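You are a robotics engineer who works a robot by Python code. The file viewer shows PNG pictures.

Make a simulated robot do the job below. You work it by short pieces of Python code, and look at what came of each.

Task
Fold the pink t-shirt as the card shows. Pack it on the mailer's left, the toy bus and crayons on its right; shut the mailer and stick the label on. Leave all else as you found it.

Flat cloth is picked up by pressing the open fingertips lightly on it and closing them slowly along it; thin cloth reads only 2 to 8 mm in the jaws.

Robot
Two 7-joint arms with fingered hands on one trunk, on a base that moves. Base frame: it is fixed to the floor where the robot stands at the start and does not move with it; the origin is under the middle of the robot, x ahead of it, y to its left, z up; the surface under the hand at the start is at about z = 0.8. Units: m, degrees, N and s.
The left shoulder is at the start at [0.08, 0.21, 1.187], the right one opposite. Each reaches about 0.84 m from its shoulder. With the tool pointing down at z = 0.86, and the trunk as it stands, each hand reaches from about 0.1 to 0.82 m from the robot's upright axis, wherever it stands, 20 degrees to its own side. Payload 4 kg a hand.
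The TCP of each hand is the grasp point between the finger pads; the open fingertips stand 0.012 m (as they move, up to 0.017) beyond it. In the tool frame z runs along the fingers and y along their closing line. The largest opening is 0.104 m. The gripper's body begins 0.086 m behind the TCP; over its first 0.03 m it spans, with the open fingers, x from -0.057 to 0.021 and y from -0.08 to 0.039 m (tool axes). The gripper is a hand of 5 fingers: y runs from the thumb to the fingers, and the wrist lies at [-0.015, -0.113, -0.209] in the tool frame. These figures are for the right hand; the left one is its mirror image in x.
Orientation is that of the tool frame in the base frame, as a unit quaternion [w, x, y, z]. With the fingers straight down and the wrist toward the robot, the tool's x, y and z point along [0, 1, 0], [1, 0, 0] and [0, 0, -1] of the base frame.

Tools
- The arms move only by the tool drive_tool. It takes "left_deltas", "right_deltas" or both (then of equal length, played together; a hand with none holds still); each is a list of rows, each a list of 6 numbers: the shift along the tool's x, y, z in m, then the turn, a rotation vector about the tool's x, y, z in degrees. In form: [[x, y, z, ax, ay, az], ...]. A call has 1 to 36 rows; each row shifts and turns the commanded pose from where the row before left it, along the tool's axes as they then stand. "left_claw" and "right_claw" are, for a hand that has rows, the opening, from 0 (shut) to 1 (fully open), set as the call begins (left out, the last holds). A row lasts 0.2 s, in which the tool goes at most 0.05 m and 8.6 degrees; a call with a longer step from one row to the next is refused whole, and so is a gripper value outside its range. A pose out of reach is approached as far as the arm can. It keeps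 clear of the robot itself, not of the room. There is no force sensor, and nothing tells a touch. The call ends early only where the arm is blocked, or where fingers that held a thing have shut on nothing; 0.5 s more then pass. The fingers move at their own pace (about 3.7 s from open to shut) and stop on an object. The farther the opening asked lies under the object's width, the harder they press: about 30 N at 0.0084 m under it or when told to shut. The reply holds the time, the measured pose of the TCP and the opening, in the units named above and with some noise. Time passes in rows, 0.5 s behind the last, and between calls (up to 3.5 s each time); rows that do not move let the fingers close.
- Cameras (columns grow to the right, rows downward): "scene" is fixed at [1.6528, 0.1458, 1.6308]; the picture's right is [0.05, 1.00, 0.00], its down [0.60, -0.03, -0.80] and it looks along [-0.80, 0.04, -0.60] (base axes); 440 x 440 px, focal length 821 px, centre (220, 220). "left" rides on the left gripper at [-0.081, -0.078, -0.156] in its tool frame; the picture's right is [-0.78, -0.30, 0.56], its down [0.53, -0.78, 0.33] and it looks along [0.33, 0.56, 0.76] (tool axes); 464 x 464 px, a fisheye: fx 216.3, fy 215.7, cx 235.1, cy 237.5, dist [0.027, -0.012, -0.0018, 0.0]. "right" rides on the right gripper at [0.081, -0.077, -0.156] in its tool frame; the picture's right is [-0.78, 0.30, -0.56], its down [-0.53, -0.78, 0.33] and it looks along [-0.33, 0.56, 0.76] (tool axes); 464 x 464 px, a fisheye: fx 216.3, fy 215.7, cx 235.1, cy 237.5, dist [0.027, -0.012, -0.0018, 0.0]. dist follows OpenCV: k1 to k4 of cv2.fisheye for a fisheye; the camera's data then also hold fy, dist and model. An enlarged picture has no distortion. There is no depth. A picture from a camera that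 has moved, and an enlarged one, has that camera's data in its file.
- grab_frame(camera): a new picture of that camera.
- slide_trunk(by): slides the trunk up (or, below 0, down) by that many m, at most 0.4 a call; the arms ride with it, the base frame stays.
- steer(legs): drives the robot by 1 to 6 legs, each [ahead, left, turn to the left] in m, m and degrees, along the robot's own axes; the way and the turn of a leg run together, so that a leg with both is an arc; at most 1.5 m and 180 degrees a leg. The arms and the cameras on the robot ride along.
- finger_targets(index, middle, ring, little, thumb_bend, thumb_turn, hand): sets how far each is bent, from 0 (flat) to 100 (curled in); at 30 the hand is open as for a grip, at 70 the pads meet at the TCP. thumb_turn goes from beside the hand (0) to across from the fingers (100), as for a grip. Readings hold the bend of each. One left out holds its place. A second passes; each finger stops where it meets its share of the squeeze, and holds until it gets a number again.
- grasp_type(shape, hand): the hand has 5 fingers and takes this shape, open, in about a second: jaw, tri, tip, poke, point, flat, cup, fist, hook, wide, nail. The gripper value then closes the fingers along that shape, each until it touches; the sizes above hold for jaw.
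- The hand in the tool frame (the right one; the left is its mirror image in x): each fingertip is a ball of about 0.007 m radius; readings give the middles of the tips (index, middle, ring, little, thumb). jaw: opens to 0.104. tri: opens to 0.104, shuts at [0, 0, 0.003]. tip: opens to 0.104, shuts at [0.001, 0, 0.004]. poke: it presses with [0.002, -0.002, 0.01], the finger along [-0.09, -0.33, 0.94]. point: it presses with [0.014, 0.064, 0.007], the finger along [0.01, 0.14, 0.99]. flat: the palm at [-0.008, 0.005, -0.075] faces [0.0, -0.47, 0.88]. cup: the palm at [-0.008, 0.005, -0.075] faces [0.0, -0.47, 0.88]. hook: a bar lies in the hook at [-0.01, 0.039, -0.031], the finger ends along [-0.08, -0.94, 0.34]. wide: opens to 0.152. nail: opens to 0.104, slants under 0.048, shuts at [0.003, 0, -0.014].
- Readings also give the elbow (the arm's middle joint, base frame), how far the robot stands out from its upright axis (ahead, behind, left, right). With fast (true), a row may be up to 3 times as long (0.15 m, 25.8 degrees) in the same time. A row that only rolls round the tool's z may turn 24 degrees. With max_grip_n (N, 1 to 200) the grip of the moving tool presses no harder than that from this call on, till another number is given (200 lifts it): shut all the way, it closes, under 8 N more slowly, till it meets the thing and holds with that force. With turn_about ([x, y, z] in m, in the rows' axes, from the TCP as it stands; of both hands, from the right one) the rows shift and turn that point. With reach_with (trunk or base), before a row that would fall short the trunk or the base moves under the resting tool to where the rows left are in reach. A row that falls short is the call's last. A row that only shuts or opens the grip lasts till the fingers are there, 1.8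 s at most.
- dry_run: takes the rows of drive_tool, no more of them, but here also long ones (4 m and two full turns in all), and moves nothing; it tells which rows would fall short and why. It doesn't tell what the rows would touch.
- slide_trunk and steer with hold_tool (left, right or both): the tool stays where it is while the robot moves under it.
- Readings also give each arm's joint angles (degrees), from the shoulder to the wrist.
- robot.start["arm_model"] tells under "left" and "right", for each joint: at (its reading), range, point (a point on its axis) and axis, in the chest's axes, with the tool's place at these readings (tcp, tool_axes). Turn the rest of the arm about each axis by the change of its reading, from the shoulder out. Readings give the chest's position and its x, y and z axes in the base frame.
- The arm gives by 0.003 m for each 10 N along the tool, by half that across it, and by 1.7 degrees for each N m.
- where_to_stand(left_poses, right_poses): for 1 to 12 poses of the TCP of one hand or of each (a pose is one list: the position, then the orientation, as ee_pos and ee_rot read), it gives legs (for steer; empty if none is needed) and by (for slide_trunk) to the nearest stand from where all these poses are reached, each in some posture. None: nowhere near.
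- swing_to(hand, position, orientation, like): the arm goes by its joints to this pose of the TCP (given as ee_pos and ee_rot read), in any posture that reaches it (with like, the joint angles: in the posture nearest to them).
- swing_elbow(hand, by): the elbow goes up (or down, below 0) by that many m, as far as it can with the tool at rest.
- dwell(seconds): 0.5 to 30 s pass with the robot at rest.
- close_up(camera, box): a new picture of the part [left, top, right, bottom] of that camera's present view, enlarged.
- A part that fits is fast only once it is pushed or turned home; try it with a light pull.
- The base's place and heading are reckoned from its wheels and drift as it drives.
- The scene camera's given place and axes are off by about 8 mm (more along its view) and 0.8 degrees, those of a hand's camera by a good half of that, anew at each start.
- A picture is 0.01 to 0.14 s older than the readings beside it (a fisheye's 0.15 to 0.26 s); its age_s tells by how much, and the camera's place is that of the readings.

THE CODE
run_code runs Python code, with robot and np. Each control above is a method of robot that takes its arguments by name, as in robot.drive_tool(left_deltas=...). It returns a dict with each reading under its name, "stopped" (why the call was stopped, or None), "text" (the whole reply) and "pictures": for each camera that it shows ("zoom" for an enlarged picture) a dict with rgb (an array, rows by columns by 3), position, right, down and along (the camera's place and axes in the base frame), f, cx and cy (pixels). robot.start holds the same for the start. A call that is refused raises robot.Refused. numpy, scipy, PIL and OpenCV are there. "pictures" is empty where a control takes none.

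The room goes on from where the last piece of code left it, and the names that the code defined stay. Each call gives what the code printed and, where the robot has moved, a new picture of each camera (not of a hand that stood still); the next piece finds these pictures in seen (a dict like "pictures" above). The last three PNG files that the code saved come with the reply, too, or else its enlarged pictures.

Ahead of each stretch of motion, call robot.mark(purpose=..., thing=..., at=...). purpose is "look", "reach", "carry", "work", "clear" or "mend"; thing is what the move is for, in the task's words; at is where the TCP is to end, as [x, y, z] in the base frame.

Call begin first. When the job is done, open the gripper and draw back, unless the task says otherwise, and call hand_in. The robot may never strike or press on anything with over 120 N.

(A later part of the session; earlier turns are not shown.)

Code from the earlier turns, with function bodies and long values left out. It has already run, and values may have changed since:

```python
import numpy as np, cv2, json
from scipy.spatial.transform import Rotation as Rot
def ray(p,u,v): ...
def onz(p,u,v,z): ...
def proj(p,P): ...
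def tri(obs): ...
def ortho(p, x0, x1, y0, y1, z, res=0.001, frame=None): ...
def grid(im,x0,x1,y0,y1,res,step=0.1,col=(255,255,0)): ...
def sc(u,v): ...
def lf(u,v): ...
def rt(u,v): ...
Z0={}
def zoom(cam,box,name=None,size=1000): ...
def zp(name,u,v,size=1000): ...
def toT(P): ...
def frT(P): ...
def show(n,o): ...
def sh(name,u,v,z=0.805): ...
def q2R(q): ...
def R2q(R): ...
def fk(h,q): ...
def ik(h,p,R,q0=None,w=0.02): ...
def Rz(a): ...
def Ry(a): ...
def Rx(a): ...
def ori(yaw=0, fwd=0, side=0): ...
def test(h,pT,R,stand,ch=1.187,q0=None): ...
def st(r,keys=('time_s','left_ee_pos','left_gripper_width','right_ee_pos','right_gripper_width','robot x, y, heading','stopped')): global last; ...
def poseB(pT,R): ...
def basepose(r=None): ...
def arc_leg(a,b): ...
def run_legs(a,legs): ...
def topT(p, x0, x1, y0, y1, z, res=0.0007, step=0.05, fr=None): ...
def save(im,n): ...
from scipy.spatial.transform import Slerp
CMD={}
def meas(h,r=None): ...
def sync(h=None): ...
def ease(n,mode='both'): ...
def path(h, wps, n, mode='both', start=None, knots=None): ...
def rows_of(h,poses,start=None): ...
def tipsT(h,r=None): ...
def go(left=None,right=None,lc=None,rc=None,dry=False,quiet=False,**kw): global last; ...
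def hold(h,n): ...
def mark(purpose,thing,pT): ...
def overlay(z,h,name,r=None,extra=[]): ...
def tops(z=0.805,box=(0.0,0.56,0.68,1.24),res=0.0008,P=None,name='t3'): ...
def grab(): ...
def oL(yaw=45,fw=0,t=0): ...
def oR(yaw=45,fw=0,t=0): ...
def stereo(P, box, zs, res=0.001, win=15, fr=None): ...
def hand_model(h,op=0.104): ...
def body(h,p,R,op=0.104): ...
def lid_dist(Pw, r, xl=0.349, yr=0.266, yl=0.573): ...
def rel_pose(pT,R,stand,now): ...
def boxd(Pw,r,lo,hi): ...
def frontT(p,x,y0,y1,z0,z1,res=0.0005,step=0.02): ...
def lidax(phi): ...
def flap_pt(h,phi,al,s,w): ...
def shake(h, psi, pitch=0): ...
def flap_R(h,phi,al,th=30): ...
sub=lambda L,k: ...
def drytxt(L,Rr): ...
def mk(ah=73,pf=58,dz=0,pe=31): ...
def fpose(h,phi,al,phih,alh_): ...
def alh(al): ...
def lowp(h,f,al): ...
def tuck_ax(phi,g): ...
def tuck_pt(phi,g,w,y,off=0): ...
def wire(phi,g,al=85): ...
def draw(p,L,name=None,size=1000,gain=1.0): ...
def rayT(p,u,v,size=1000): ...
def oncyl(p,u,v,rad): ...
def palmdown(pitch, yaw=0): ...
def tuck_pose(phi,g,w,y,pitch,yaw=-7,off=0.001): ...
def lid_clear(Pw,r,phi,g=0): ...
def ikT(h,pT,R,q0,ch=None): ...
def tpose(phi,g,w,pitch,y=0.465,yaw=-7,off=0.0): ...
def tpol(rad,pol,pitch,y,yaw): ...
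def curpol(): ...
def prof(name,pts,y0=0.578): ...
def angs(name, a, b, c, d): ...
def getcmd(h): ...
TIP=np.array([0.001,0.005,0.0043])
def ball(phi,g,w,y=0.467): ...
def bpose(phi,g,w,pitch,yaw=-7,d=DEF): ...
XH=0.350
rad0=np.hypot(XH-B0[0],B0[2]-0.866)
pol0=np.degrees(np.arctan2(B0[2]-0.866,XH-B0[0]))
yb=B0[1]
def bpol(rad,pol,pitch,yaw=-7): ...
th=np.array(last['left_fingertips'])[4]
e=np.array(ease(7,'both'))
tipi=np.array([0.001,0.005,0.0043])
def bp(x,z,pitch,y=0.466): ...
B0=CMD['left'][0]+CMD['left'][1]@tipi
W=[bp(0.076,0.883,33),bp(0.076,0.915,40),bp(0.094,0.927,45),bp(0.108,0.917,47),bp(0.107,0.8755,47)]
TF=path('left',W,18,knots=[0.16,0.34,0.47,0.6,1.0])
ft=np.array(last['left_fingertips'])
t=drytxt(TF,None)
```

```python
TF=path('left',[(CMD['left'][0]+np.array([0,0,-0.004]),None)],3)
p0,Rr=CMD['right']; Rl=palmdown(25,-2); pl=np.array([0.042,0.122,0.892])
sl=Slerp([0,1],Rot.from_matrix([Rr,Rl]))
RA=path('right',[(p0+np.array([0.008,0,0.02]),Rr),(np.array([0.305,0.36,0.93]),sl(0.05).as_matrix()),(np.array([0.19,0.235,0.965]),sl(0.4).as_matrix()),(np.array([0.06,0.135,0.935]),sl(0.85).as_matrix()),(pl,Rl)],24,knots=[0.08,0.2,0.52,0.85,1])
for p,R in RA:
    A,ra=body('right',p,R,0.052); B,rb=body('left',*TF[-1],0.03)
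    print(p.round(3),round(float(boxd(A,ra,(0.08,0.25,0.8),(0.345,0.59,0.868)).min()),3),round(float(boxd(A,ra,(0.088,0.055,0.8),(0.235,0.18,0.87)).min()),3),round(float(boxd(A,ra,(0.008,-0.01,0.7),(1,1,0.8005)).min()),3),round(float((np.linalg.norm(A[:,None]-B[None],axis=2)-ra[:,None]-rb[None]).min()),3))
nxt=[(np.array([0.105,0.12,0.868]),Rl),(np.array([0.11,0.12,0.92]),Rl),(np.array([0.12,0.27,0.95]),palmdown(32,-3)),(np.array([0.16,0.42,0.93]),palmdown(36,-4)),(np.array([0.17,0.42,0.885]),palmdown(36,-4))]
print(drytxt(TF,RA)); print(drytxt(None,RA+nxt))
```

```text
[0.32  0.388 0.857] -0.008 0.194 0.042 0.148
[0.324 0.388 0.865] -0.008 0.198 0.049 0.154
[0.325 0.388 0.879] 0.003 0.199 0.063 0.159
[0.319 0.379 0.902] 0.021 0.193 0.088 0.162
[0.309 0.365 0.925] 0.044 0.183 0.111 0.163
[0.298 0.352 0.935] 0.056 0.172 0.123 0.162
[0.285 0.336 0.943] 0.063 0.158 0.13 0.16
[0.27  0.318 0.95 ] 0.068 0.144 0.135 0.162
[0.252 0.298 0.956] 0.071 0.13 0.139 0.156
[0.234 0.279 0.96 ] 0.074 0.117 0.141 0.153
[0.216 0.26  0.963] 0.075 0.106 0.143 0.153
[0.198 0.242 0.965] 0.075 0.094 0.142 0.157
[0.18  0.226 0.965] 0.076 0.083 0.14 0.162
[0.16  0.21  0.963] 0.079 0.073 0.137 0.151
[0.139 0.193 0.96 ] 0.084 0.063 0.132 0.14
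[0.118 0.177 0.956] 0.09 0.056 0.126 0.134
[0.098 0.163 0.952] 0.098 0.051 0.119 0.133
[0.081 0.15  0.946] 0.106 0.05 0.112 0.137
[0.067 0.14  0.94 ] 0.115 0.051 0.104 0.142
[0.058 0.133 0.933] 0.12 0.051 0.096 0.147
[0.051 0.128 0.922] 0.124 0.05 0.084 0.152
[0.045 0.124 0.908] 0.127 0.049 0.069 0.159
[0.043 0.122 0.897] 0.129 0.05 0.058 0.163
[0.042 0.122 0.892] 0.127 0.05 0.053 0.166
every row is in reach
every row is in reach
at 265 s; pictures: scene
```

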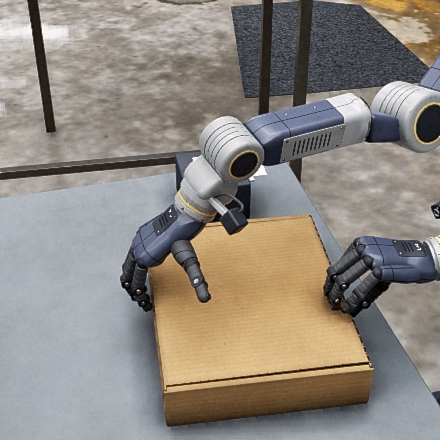

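```python
mark('reach',"label",pl)
r=go(TF,RA,rc=0.5)
print(tipsT('left').round(4),r['right_joint angles'],toT(r['right_elbow']),r['right_shape'])
zoom('scene',[320,320,410,410],'zs2')
zoom('right',[130,130,330,330],'zr')
zoom('scene',[165,120,305,260],'zs')
```

```text
left at [0.1003 0.4659 0.8718] err mm [-0.1  0.1  0.6] deg 0.1 w 0.0306 bend [71.0, 72.0, 71.0, 72.0, 48.0, 100.0]
right at [0.0427 0.1217 0.8919] err mm [ 0.7 -0.3 -0.1] deg 0.3 w 0.0515 bend [50.0, 50.0, 50.0, 50.0, 50.0, 100.0]
[[0.1025 0.4593 0.8705]
 [0.1048 0.4769 0.8733]
 [0.1072 0.4925 0.8753]
 [0.0982 0.5086 0.8819]
 [0.0719 0.4737 0.8402]] [-46.5, -42.6, 34.5, 102.2, 43.0, 36.6, -17.5] [-0.4739  0.0598  0.978 ] jaw
at 271 s; pictures: scene, right, left, zs2.png, zr.png, zs.png
```

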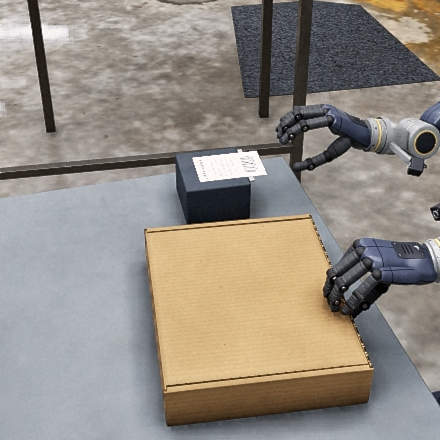

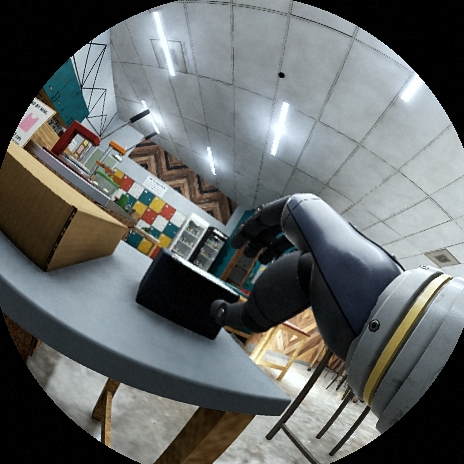

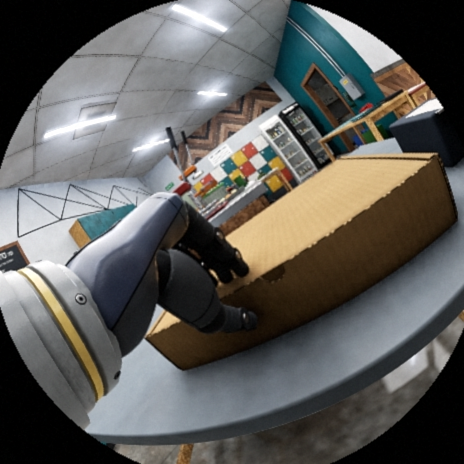

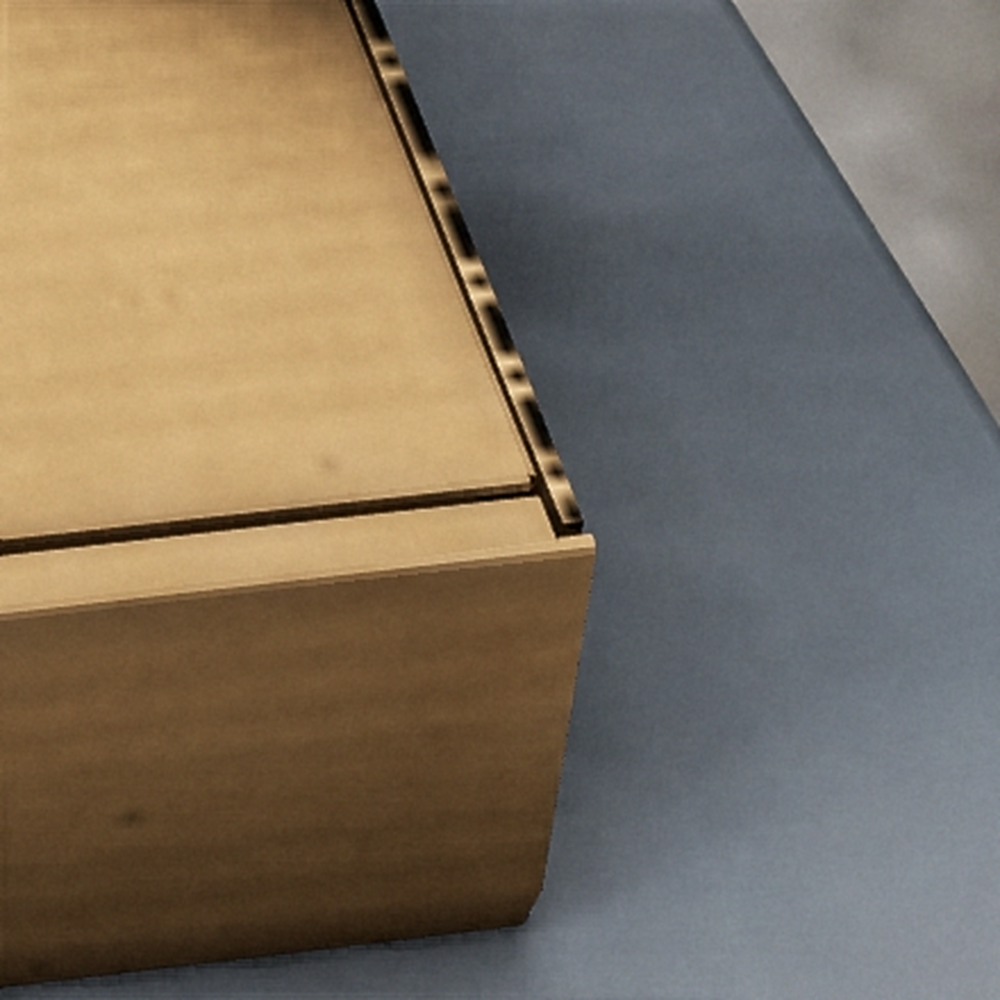

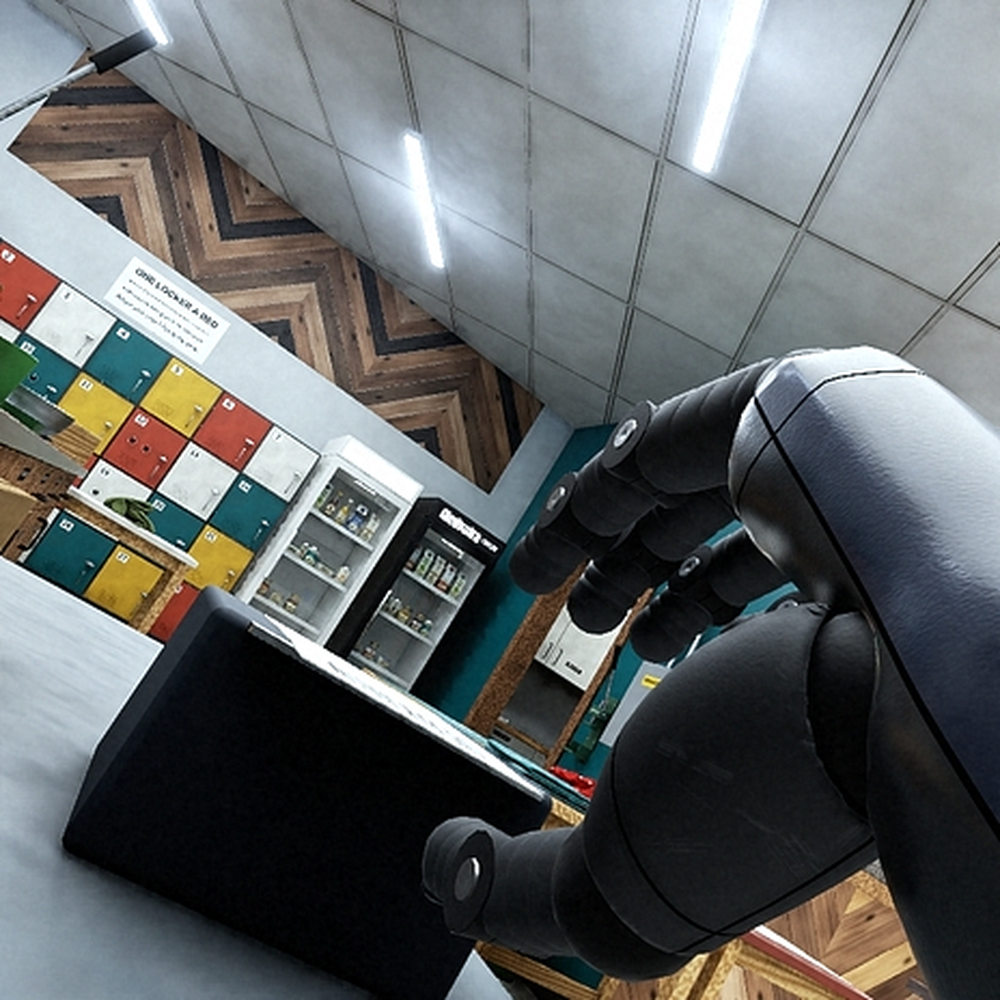

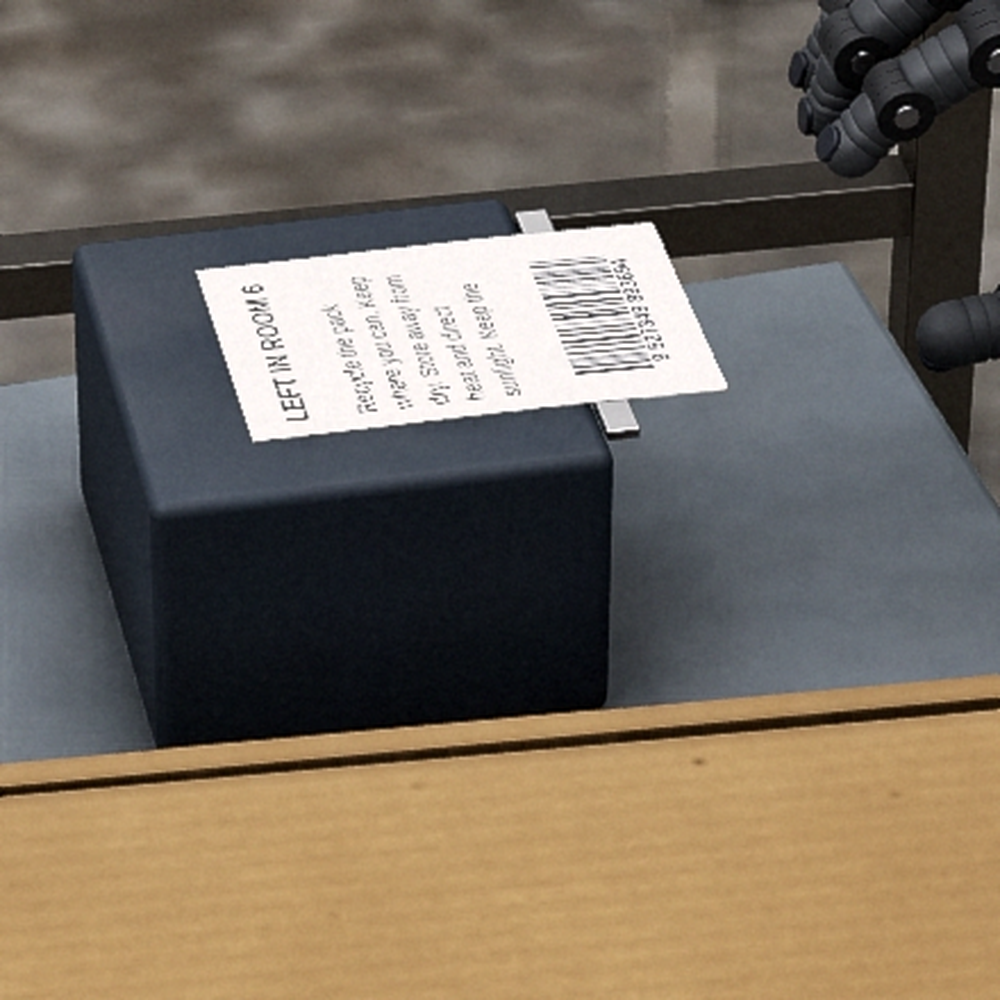

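```python
zoom('right',[160,240,240,320],'zr')
overlay(Z0['zs'],'right','zso')
for uv in ((727,390),(653,222),(253,441),(196,270),(638,432),(543,210)):
    print(uv,sh('zs',*uv,0.868))
print(toT(Z0['zr']['position']),tipsT('right'))
```

```text
(727, 390) [0.0917 0.1674 0.868 ]
(653, 222) [0.0866 0.0924 0.868 ]
(253, 441) [0.2039 0.159  0.868 ]
(196, 270) [0.1994 0.0844 0.868 ]
(638, 432) [0.1169 0.1787 0.868 ]
(543, 210) [0.111  0.0801 0.868 ]
[-0.1279  0.2087  0.8872] [[0.0603 0.1272 0.9199]
 [0.06   0.1098 0.9205]
 [0.057  0.0934 0.921 ]
 [0.0457 0.0785 0.9297]
 [0.031  0.1214 0.8602]]
at 271 s; pictures: zr.png, zso.png
```

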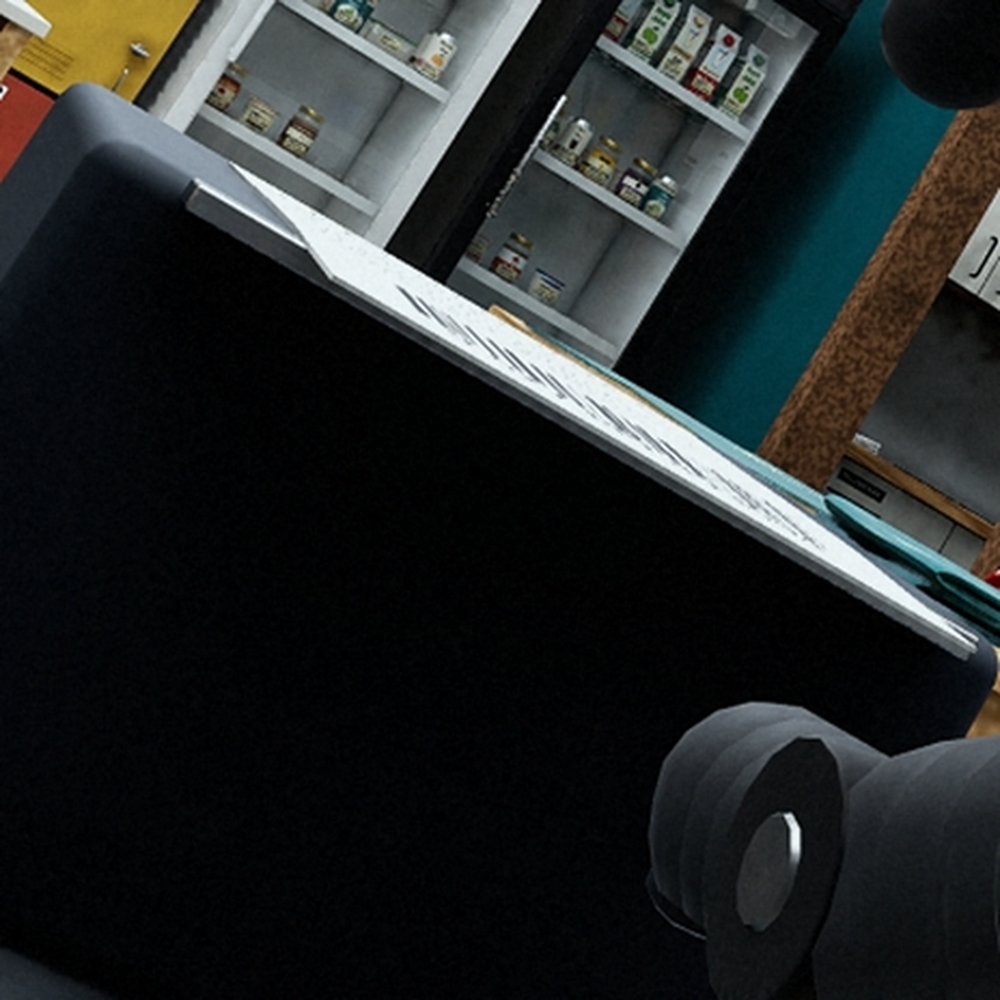

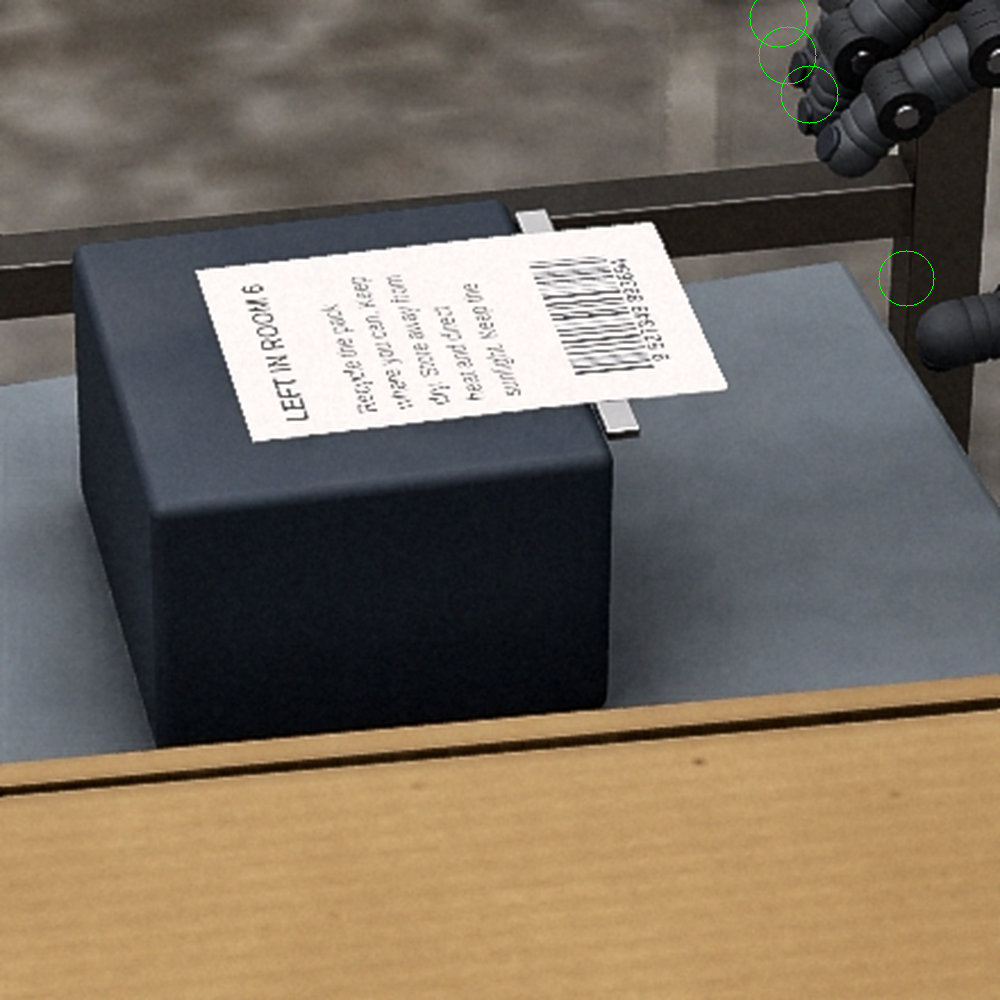

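```python
def tri2(a,b):
    (o1,d1),(o2,d2)=a,b; A=np.stack([d1,-d2],1); t=np.linalg.lstsq(A,o2-o1,rcond=None)[0]; P1=o1+t[0]*d1; P2=o2+t[1]*d2
    return ((P1+P2)/2).round(4),round(float(np.linalg.norm(P1-P2)),4)
du,dv=37,54
for nm,s,rr in (('front left',(727,390),(330,277)),('front right',(653,222),(975,648)),('back left',(253,441),(231,162)),('bar left',(638,432),(197,181))):
    print(nm,tri2(rayT(Z0['zs'],s[0]-du,s[1]-dv),rayT(Z0['zr'],*rr)))
```

```text
front left (array([0.0972, 0.1553, 0.8764]), 0.0001)
front right (array([0.0927, 0.0805, 0.8769]), 0.0007)
back left (array([0.2099, 0.1484, 0.8774]), 0.0004)
bar left (array([0.1223, 0.166 , 0.8764]), 0.0011)
at 271 s; pictures: none, as the robot has not moved
```

```python
Rl=palmdown(25,-3.5); pg=np.array([0.1075,0.117,0.8745])
RA=path('right',[(np.array([0.078,0.119,0.8765]),Rl),(pg,Rl)],12,knots=[0.55,1])
p0,Rr=CMD['left']; Rh=palmdown(86,-55); ph=np.array([0.225,0.49,0.945])
sl=Slerp([0,1],Rot.from_matrix([Rr,Rh]))
LA=path('left',[(p0+np.array([-0.002,0,0.02]),Rr),(p0+np.array([0.005,0.005,0.06]),sl(0.2).as_matrix()),(ph,Rh)],16,knots=[0.2,0.42,1])
ft=np.array(last['left_fingertips']); print([np.round((p+R@ft[4])[[0,2]],3).tolist() for p,R in LA])
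t=drytxt(LA+[(np.array([0.255,0.42,0.878]),Rh)],RA); print(t)
if t.startswith('every'):
    mark('reach',"label",pg)
    r=go(LA,RA,rc=0.27)
    print(tipsT('right').round(4),r['left_joint angles'])
    zoom('scene',[320,320,410,410],'zs2')
    zoom('right',[160,200,300,340],'zr')
    zoom('scene',[165,120,305,260],'zs')
```

```text
[[0.071, 0.841], [0.071, 0.845], [0.07, 0.853], [0.07, 0.862], [0.07, 0.878], [0.073, 0.895], [0.076, 0.905], [0.081, 0.91], [0.09, 0.915], [0.102, 0.92], [0.117, 0.925], [0.135, 0.929], [0.156, 0.933], [0.179, 0.936], [0.195, 0.938], [0.204, 0.939]]
every row is in reach
left at [0.2251 0.4896 0.9449] err mm [ 0.1 -0.4 -0.1] deg 0.3 w 0.0294 bend [71.0, 72.0, 71.0, 72.0, 48.0, 100.0]
right at [0.1079 0.1162 0.8744] err mm [ 0.4 -0.8 -0.1] deg 0.3 w 0.0269 bend [59.0, 59.0, 59.0, 59.0, 60.0, 100.0]
[[0.1211 0.1212 0.892 ]
 [0.1201 0.1049 0.893 ]
 [0.1157 0.0872 0.8942]
 [0.105  0.073  0.9016]
 [0.1013 0.1172 0.8529]] [-23.4, 58.1, 39.8, 66.4, 2.2, -95.3, -61.0]
at 275 s; pictures: scene, right, left, zs2.png, zr.png, zs.png
```

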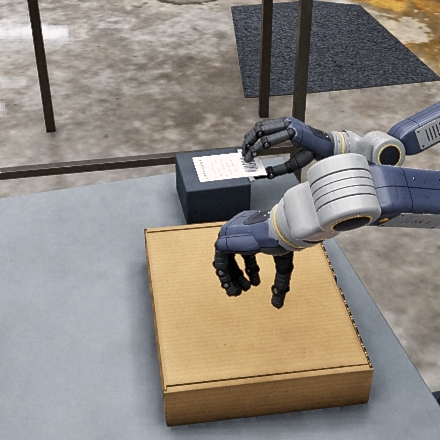

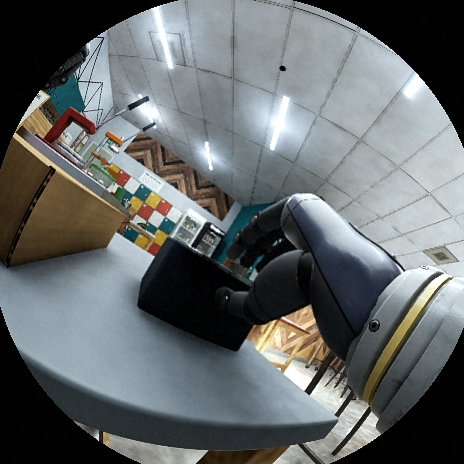

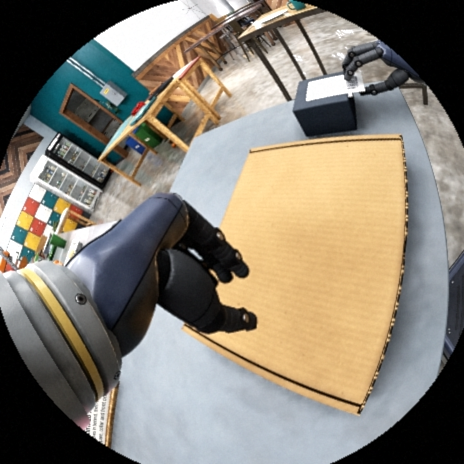

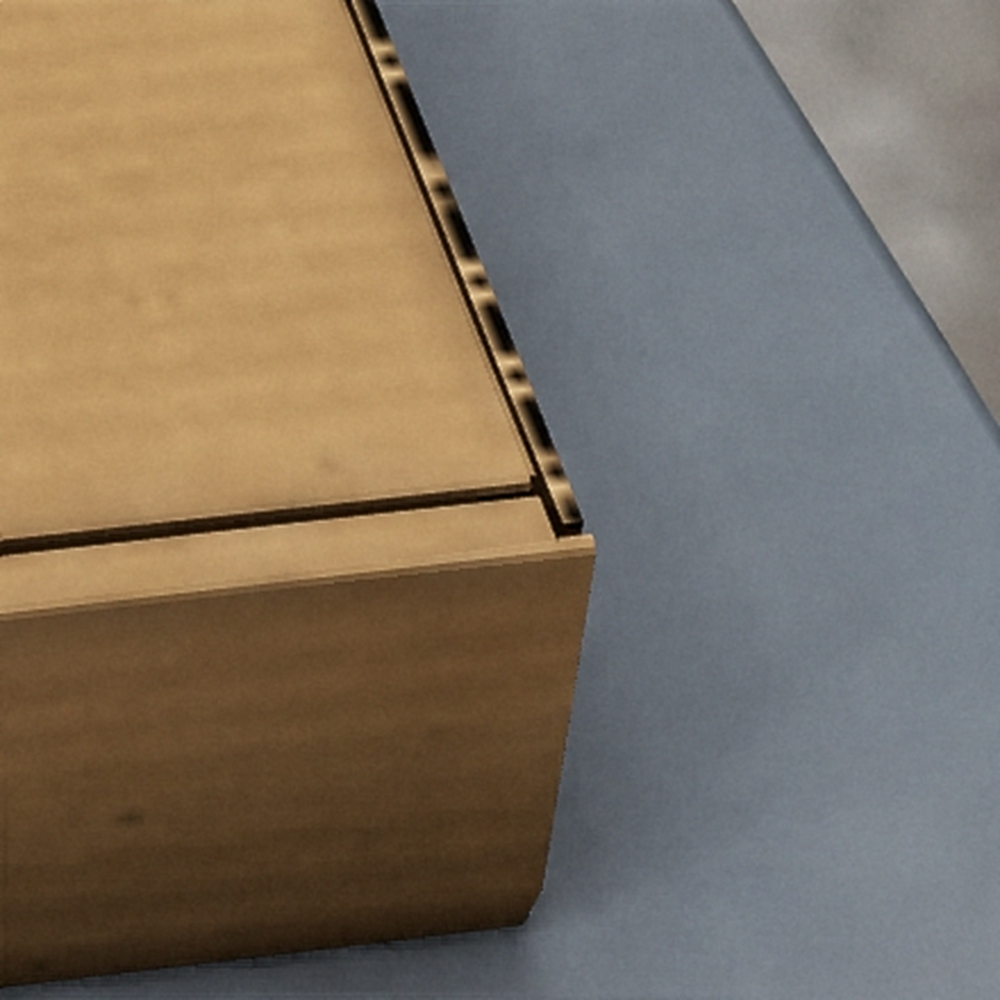

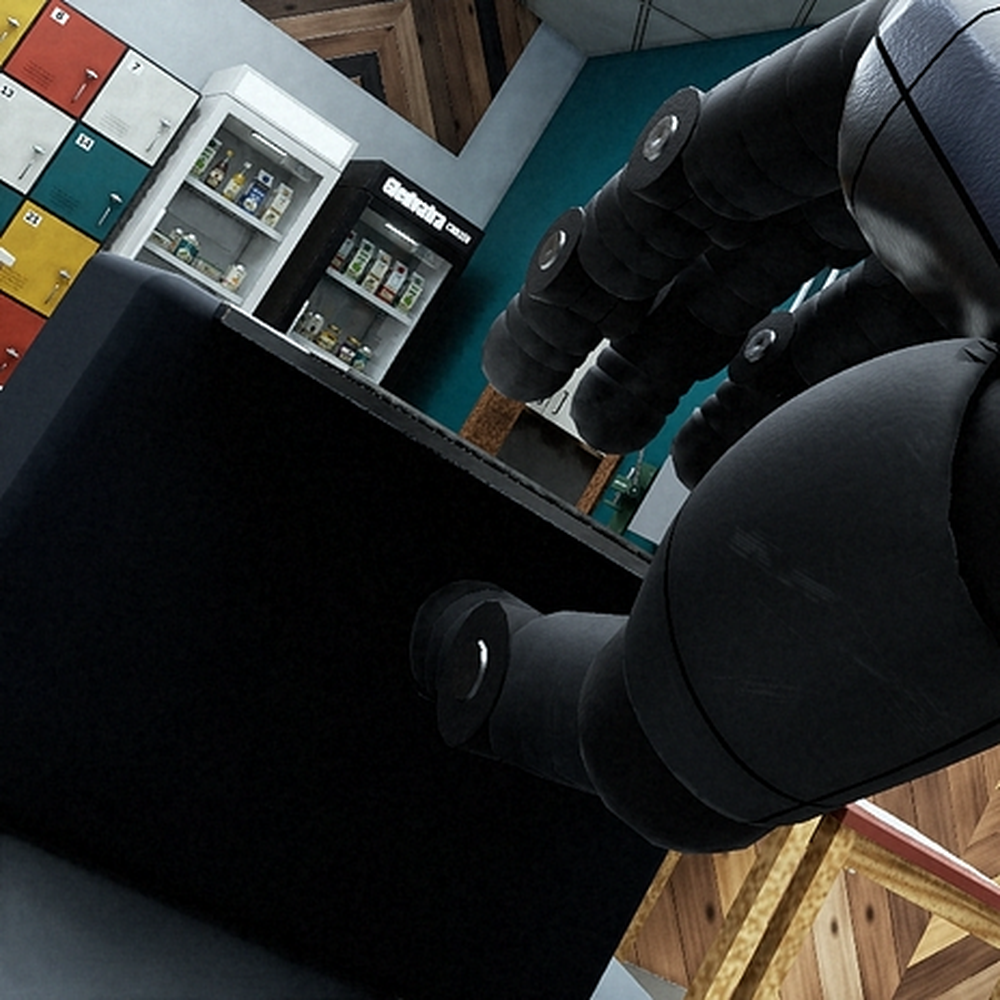

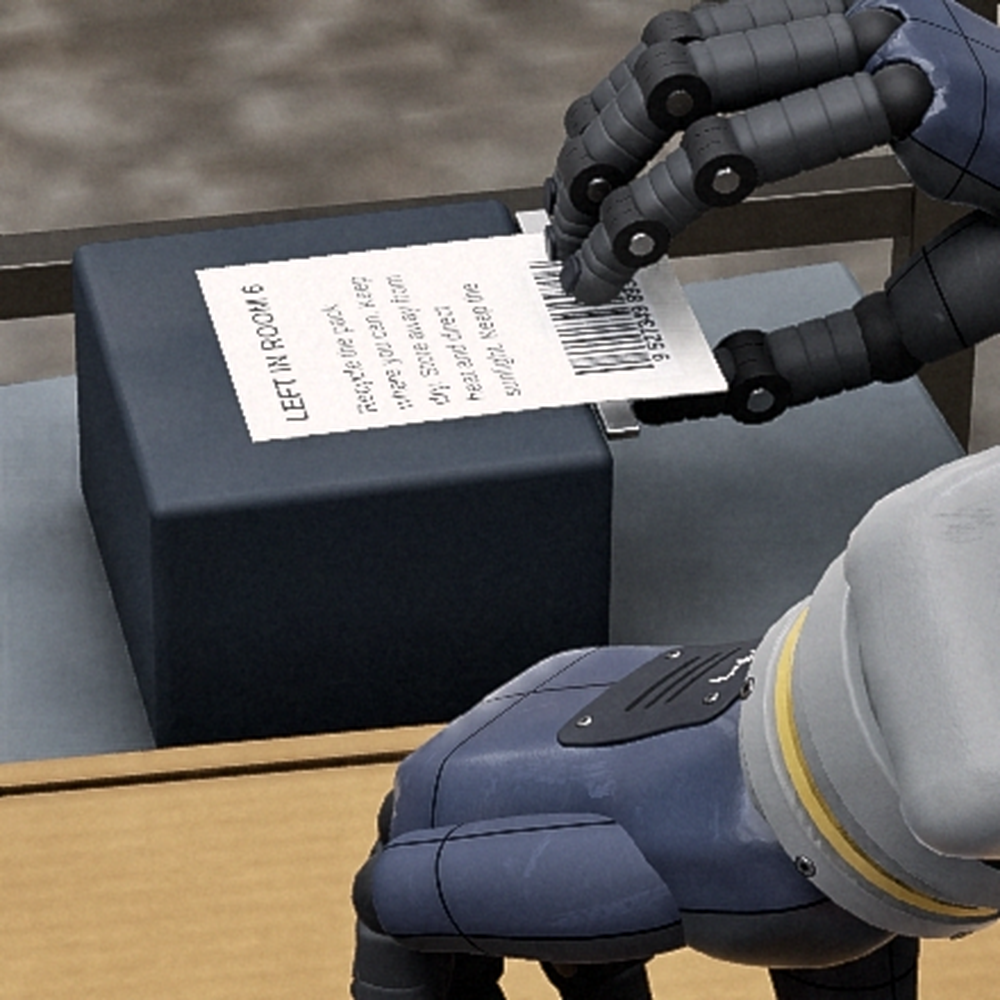

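```python
RA=path('right',[(CMD['right'][0]+np.array([0,0,0.002]),None)],2)+[(CMD['right'][0]+np.array([0,0,0.002]),CMD['right'][1])]*7
r=go(hold('left',9),RA,lc=0,rc=0,max_grip_n=12)
print(tipsT('right').round(4),r['left_fingertips'],r['left_shape'])
zoom('right',[160,200,300,340],'zr')
zoom('scene',[165,120,305,260],'zs')
zoom('left',[285,35,395,145],'zl')
```

```text
left at [0.2251 0.4895 0.9449] err mm [ 0.1 -0.5 -0.1] deg 0.3 w 0.0 bend [70.0, 71.0, 71.0, 71.0, 71.0, 100.0]
right at [0.1084 0.1165 0.8789] err mm [ 0.9 -0.5  2.4] deg 0.3 w 0.0 bend [69.0, 70.0, 71.0, 72.0, 69.0, 100.0]
[[0.1158 0.1219 0.8813]
 [0.1141 0.1058 0.8827]
 [0.1096 0.0879 0.8819]
 [0.0953 0.0739 0.885 ]
 [0.1076 0.1171 0.8722]] [[-0.0053, 0.0037, 0.0039], [0.0109, 0.0024, 0.0033], [0.027, 0.0037, -0.0003], [0.0417, 0.0064, -0.0122], [0.0002, -0.0064, 0.0037]] jaw
at 277 s; pictures: scene, right, left, zr.png, zs.png, zl.png
```

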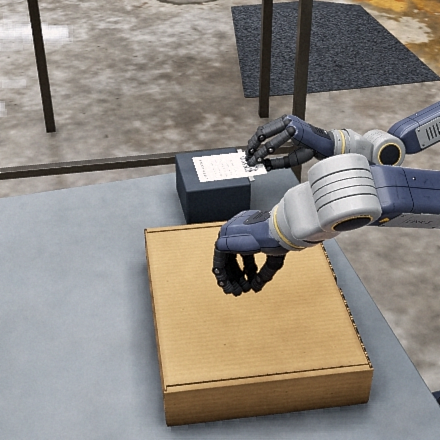

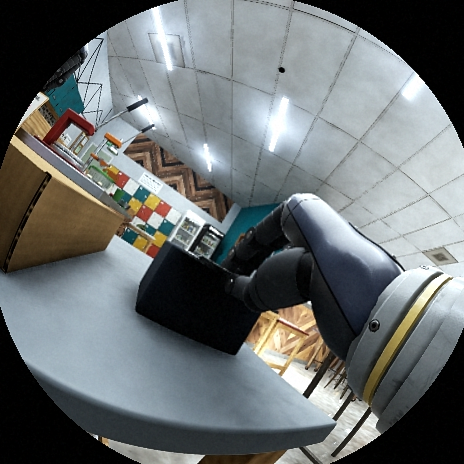

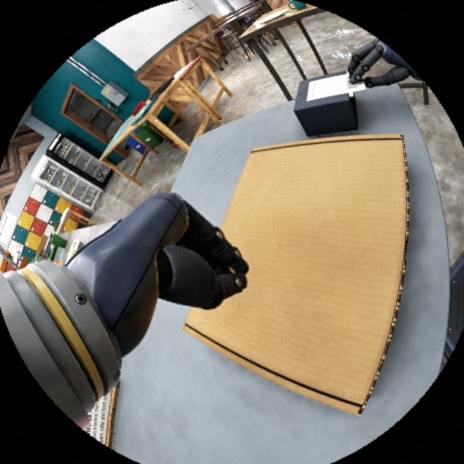

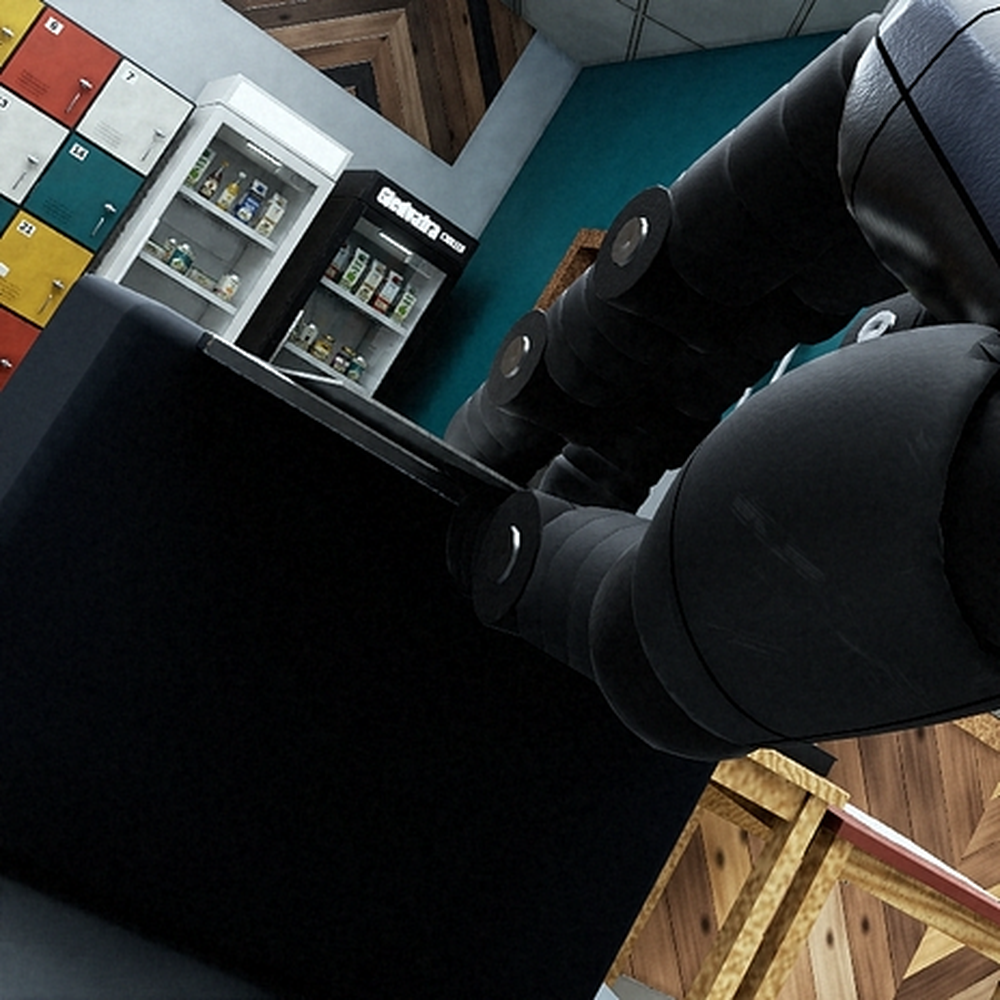

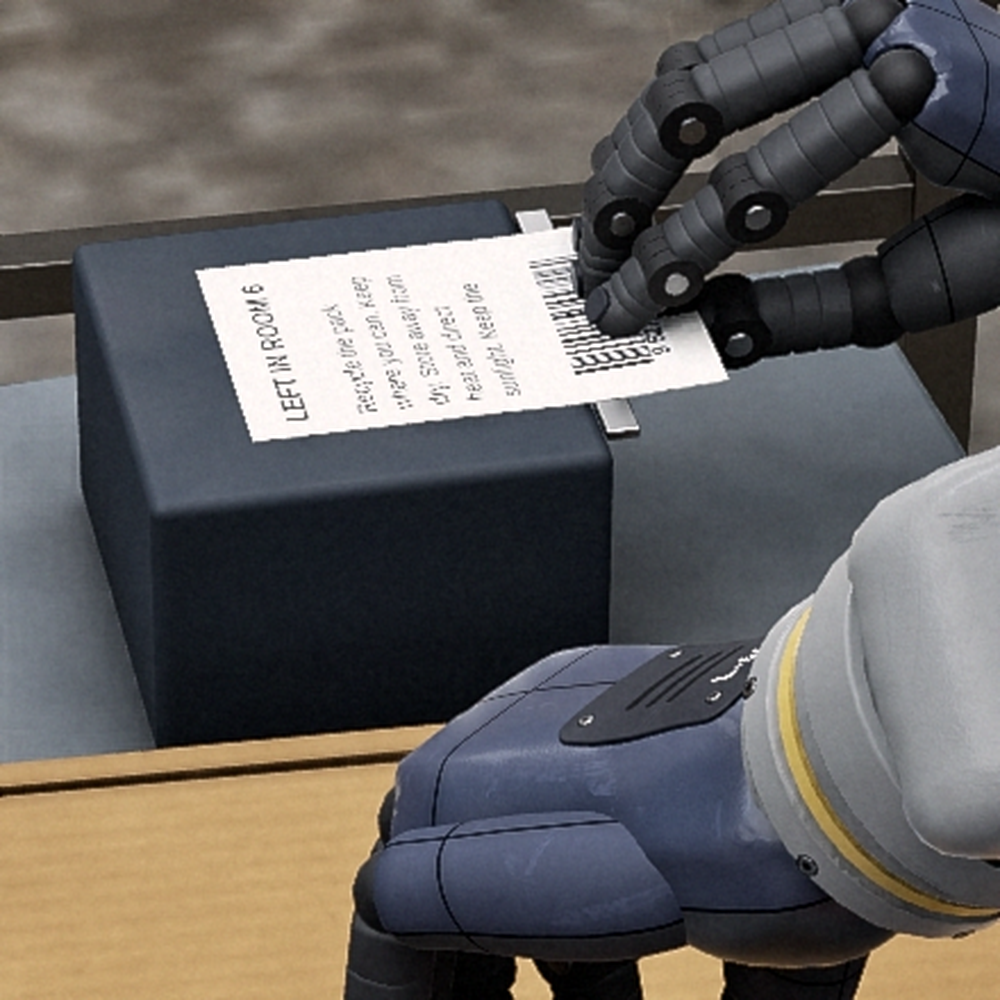

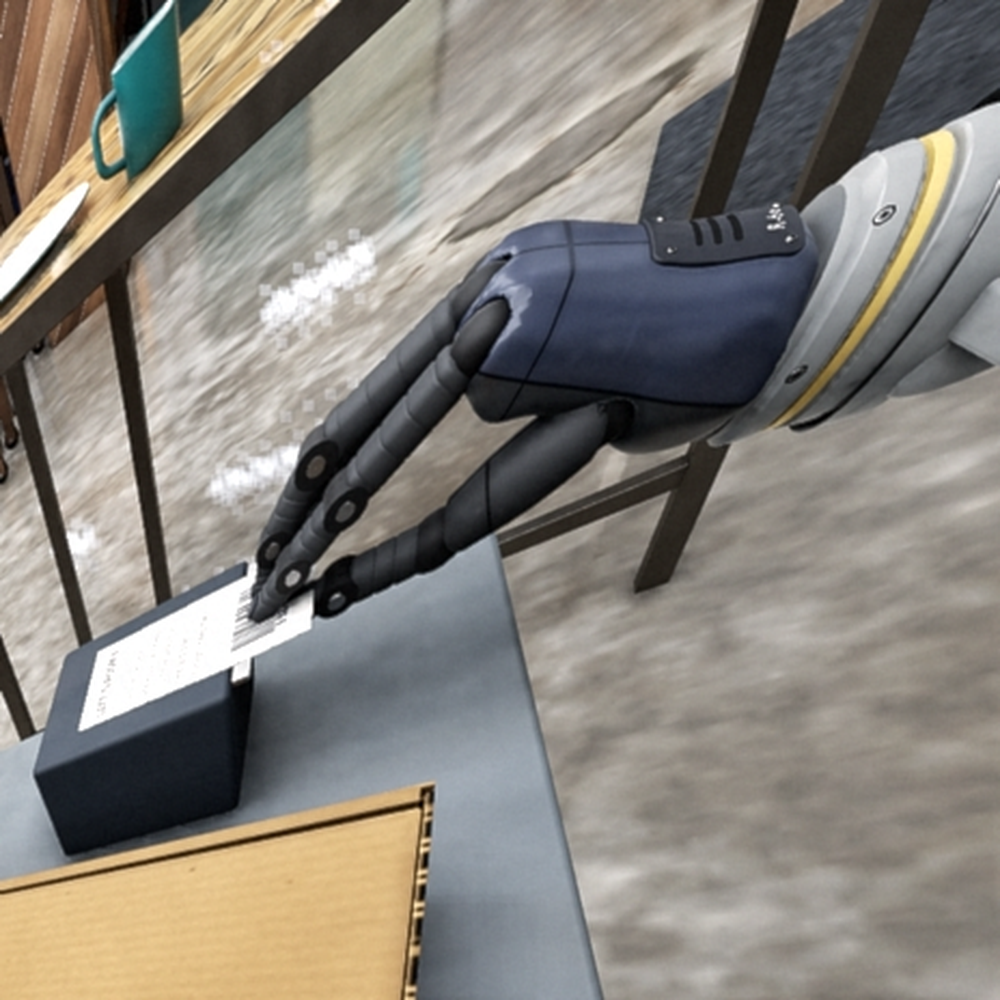

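```python
p0,Rr=CMD['right']
RA=path('right',[(p0+np.array([0.004,0,0.022]),palmdown(28,-3.5))],6)
mark('carry',"label",[0.165,0.42,0.886])
r=go(None,RA)
zoom('right',[160,200,300,340],'zr')
zoom('scene',[165,110,305,250],'zs')
```

```text
right at [0.1127 0.1162 0.8978] err mm [ 1.2 -0.8 -0.7] deg 0.3 w 0.0 bend [70.0, 70.0, 72.0, 72.0, 71.0, 100.0]
at 279 s; pictures: scene, right, zr.png, zs.png
```

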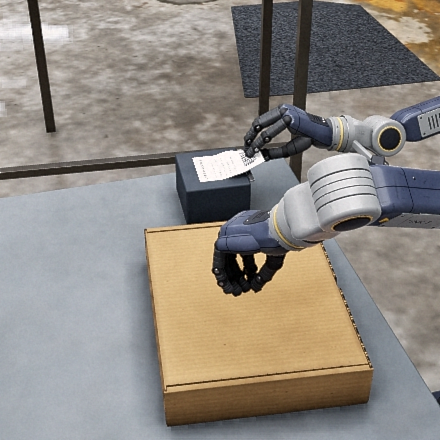

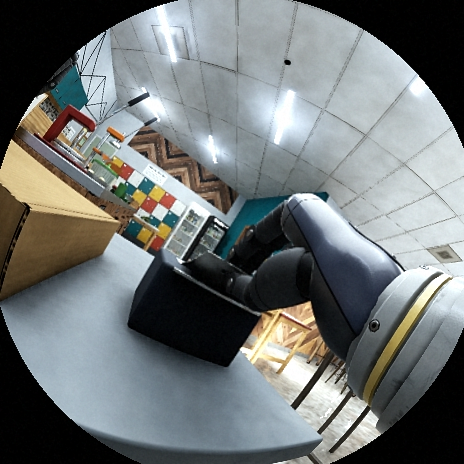

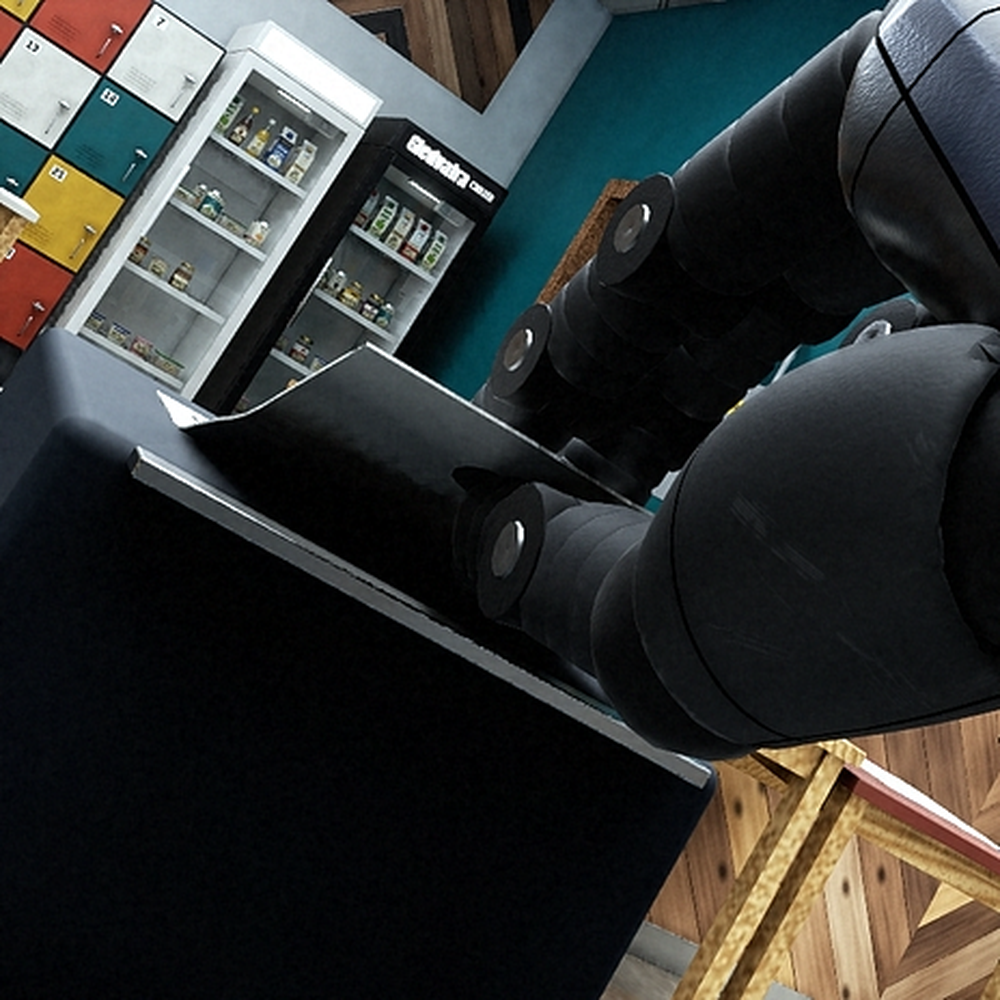

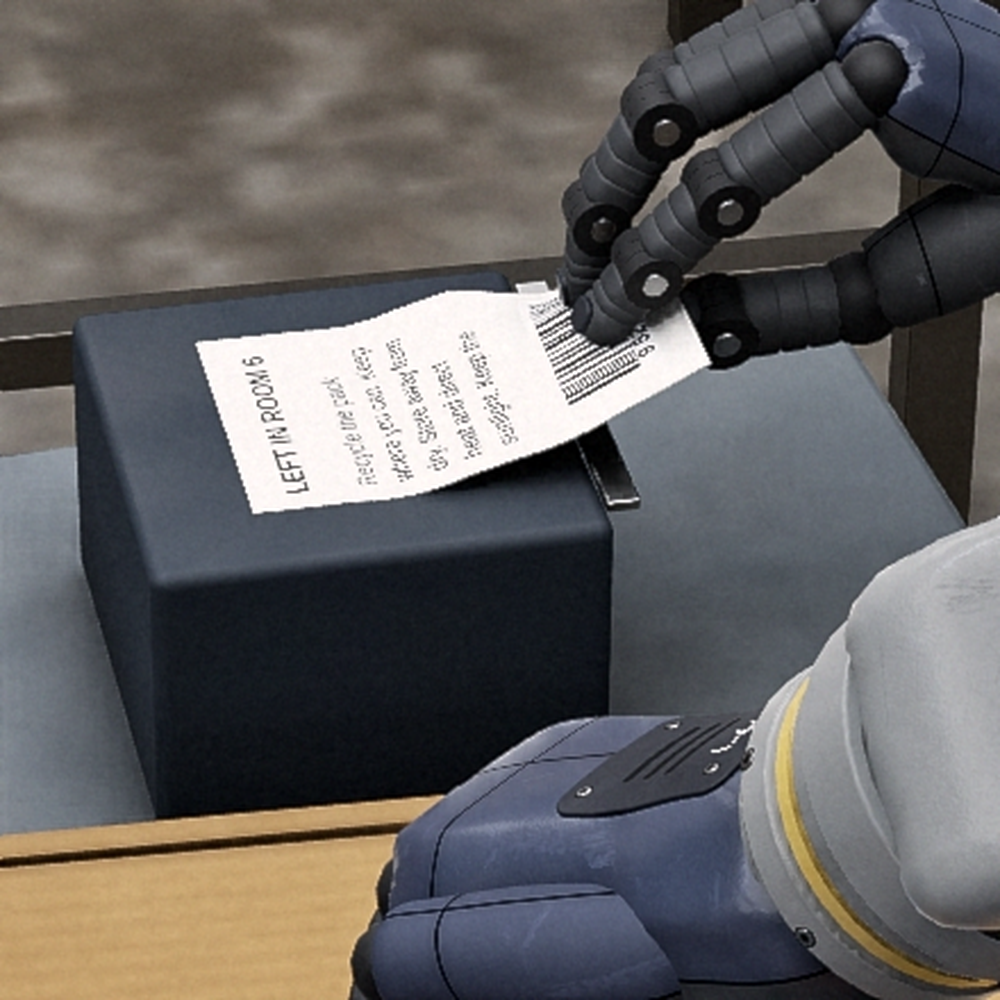

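```python
RA=path('right',[(np.array([0.121,0.117,0.93]),palmdown(30,-3.5)),(np.array([0.127,0.118,0.975]),palmdown(30,-3.5))],10)
r=go(None,RA)
zoom('right',[150,190,310,350],'zr')
zoom('scene',[165,80,305,220],'zs')
zoom('left',[280,5,400,125],'zl')
```

```text
right at [0.1274 0.1174 0.9744] err mm [ 0.4 -0.6 -0.6] deg 0.5 w 0.0 bend [70.0, 70.0, 72.0, 72.0, 69.0, 100.0]
at 282 s; pictures: scene, right, zr.png, zs.png, zl.png
```

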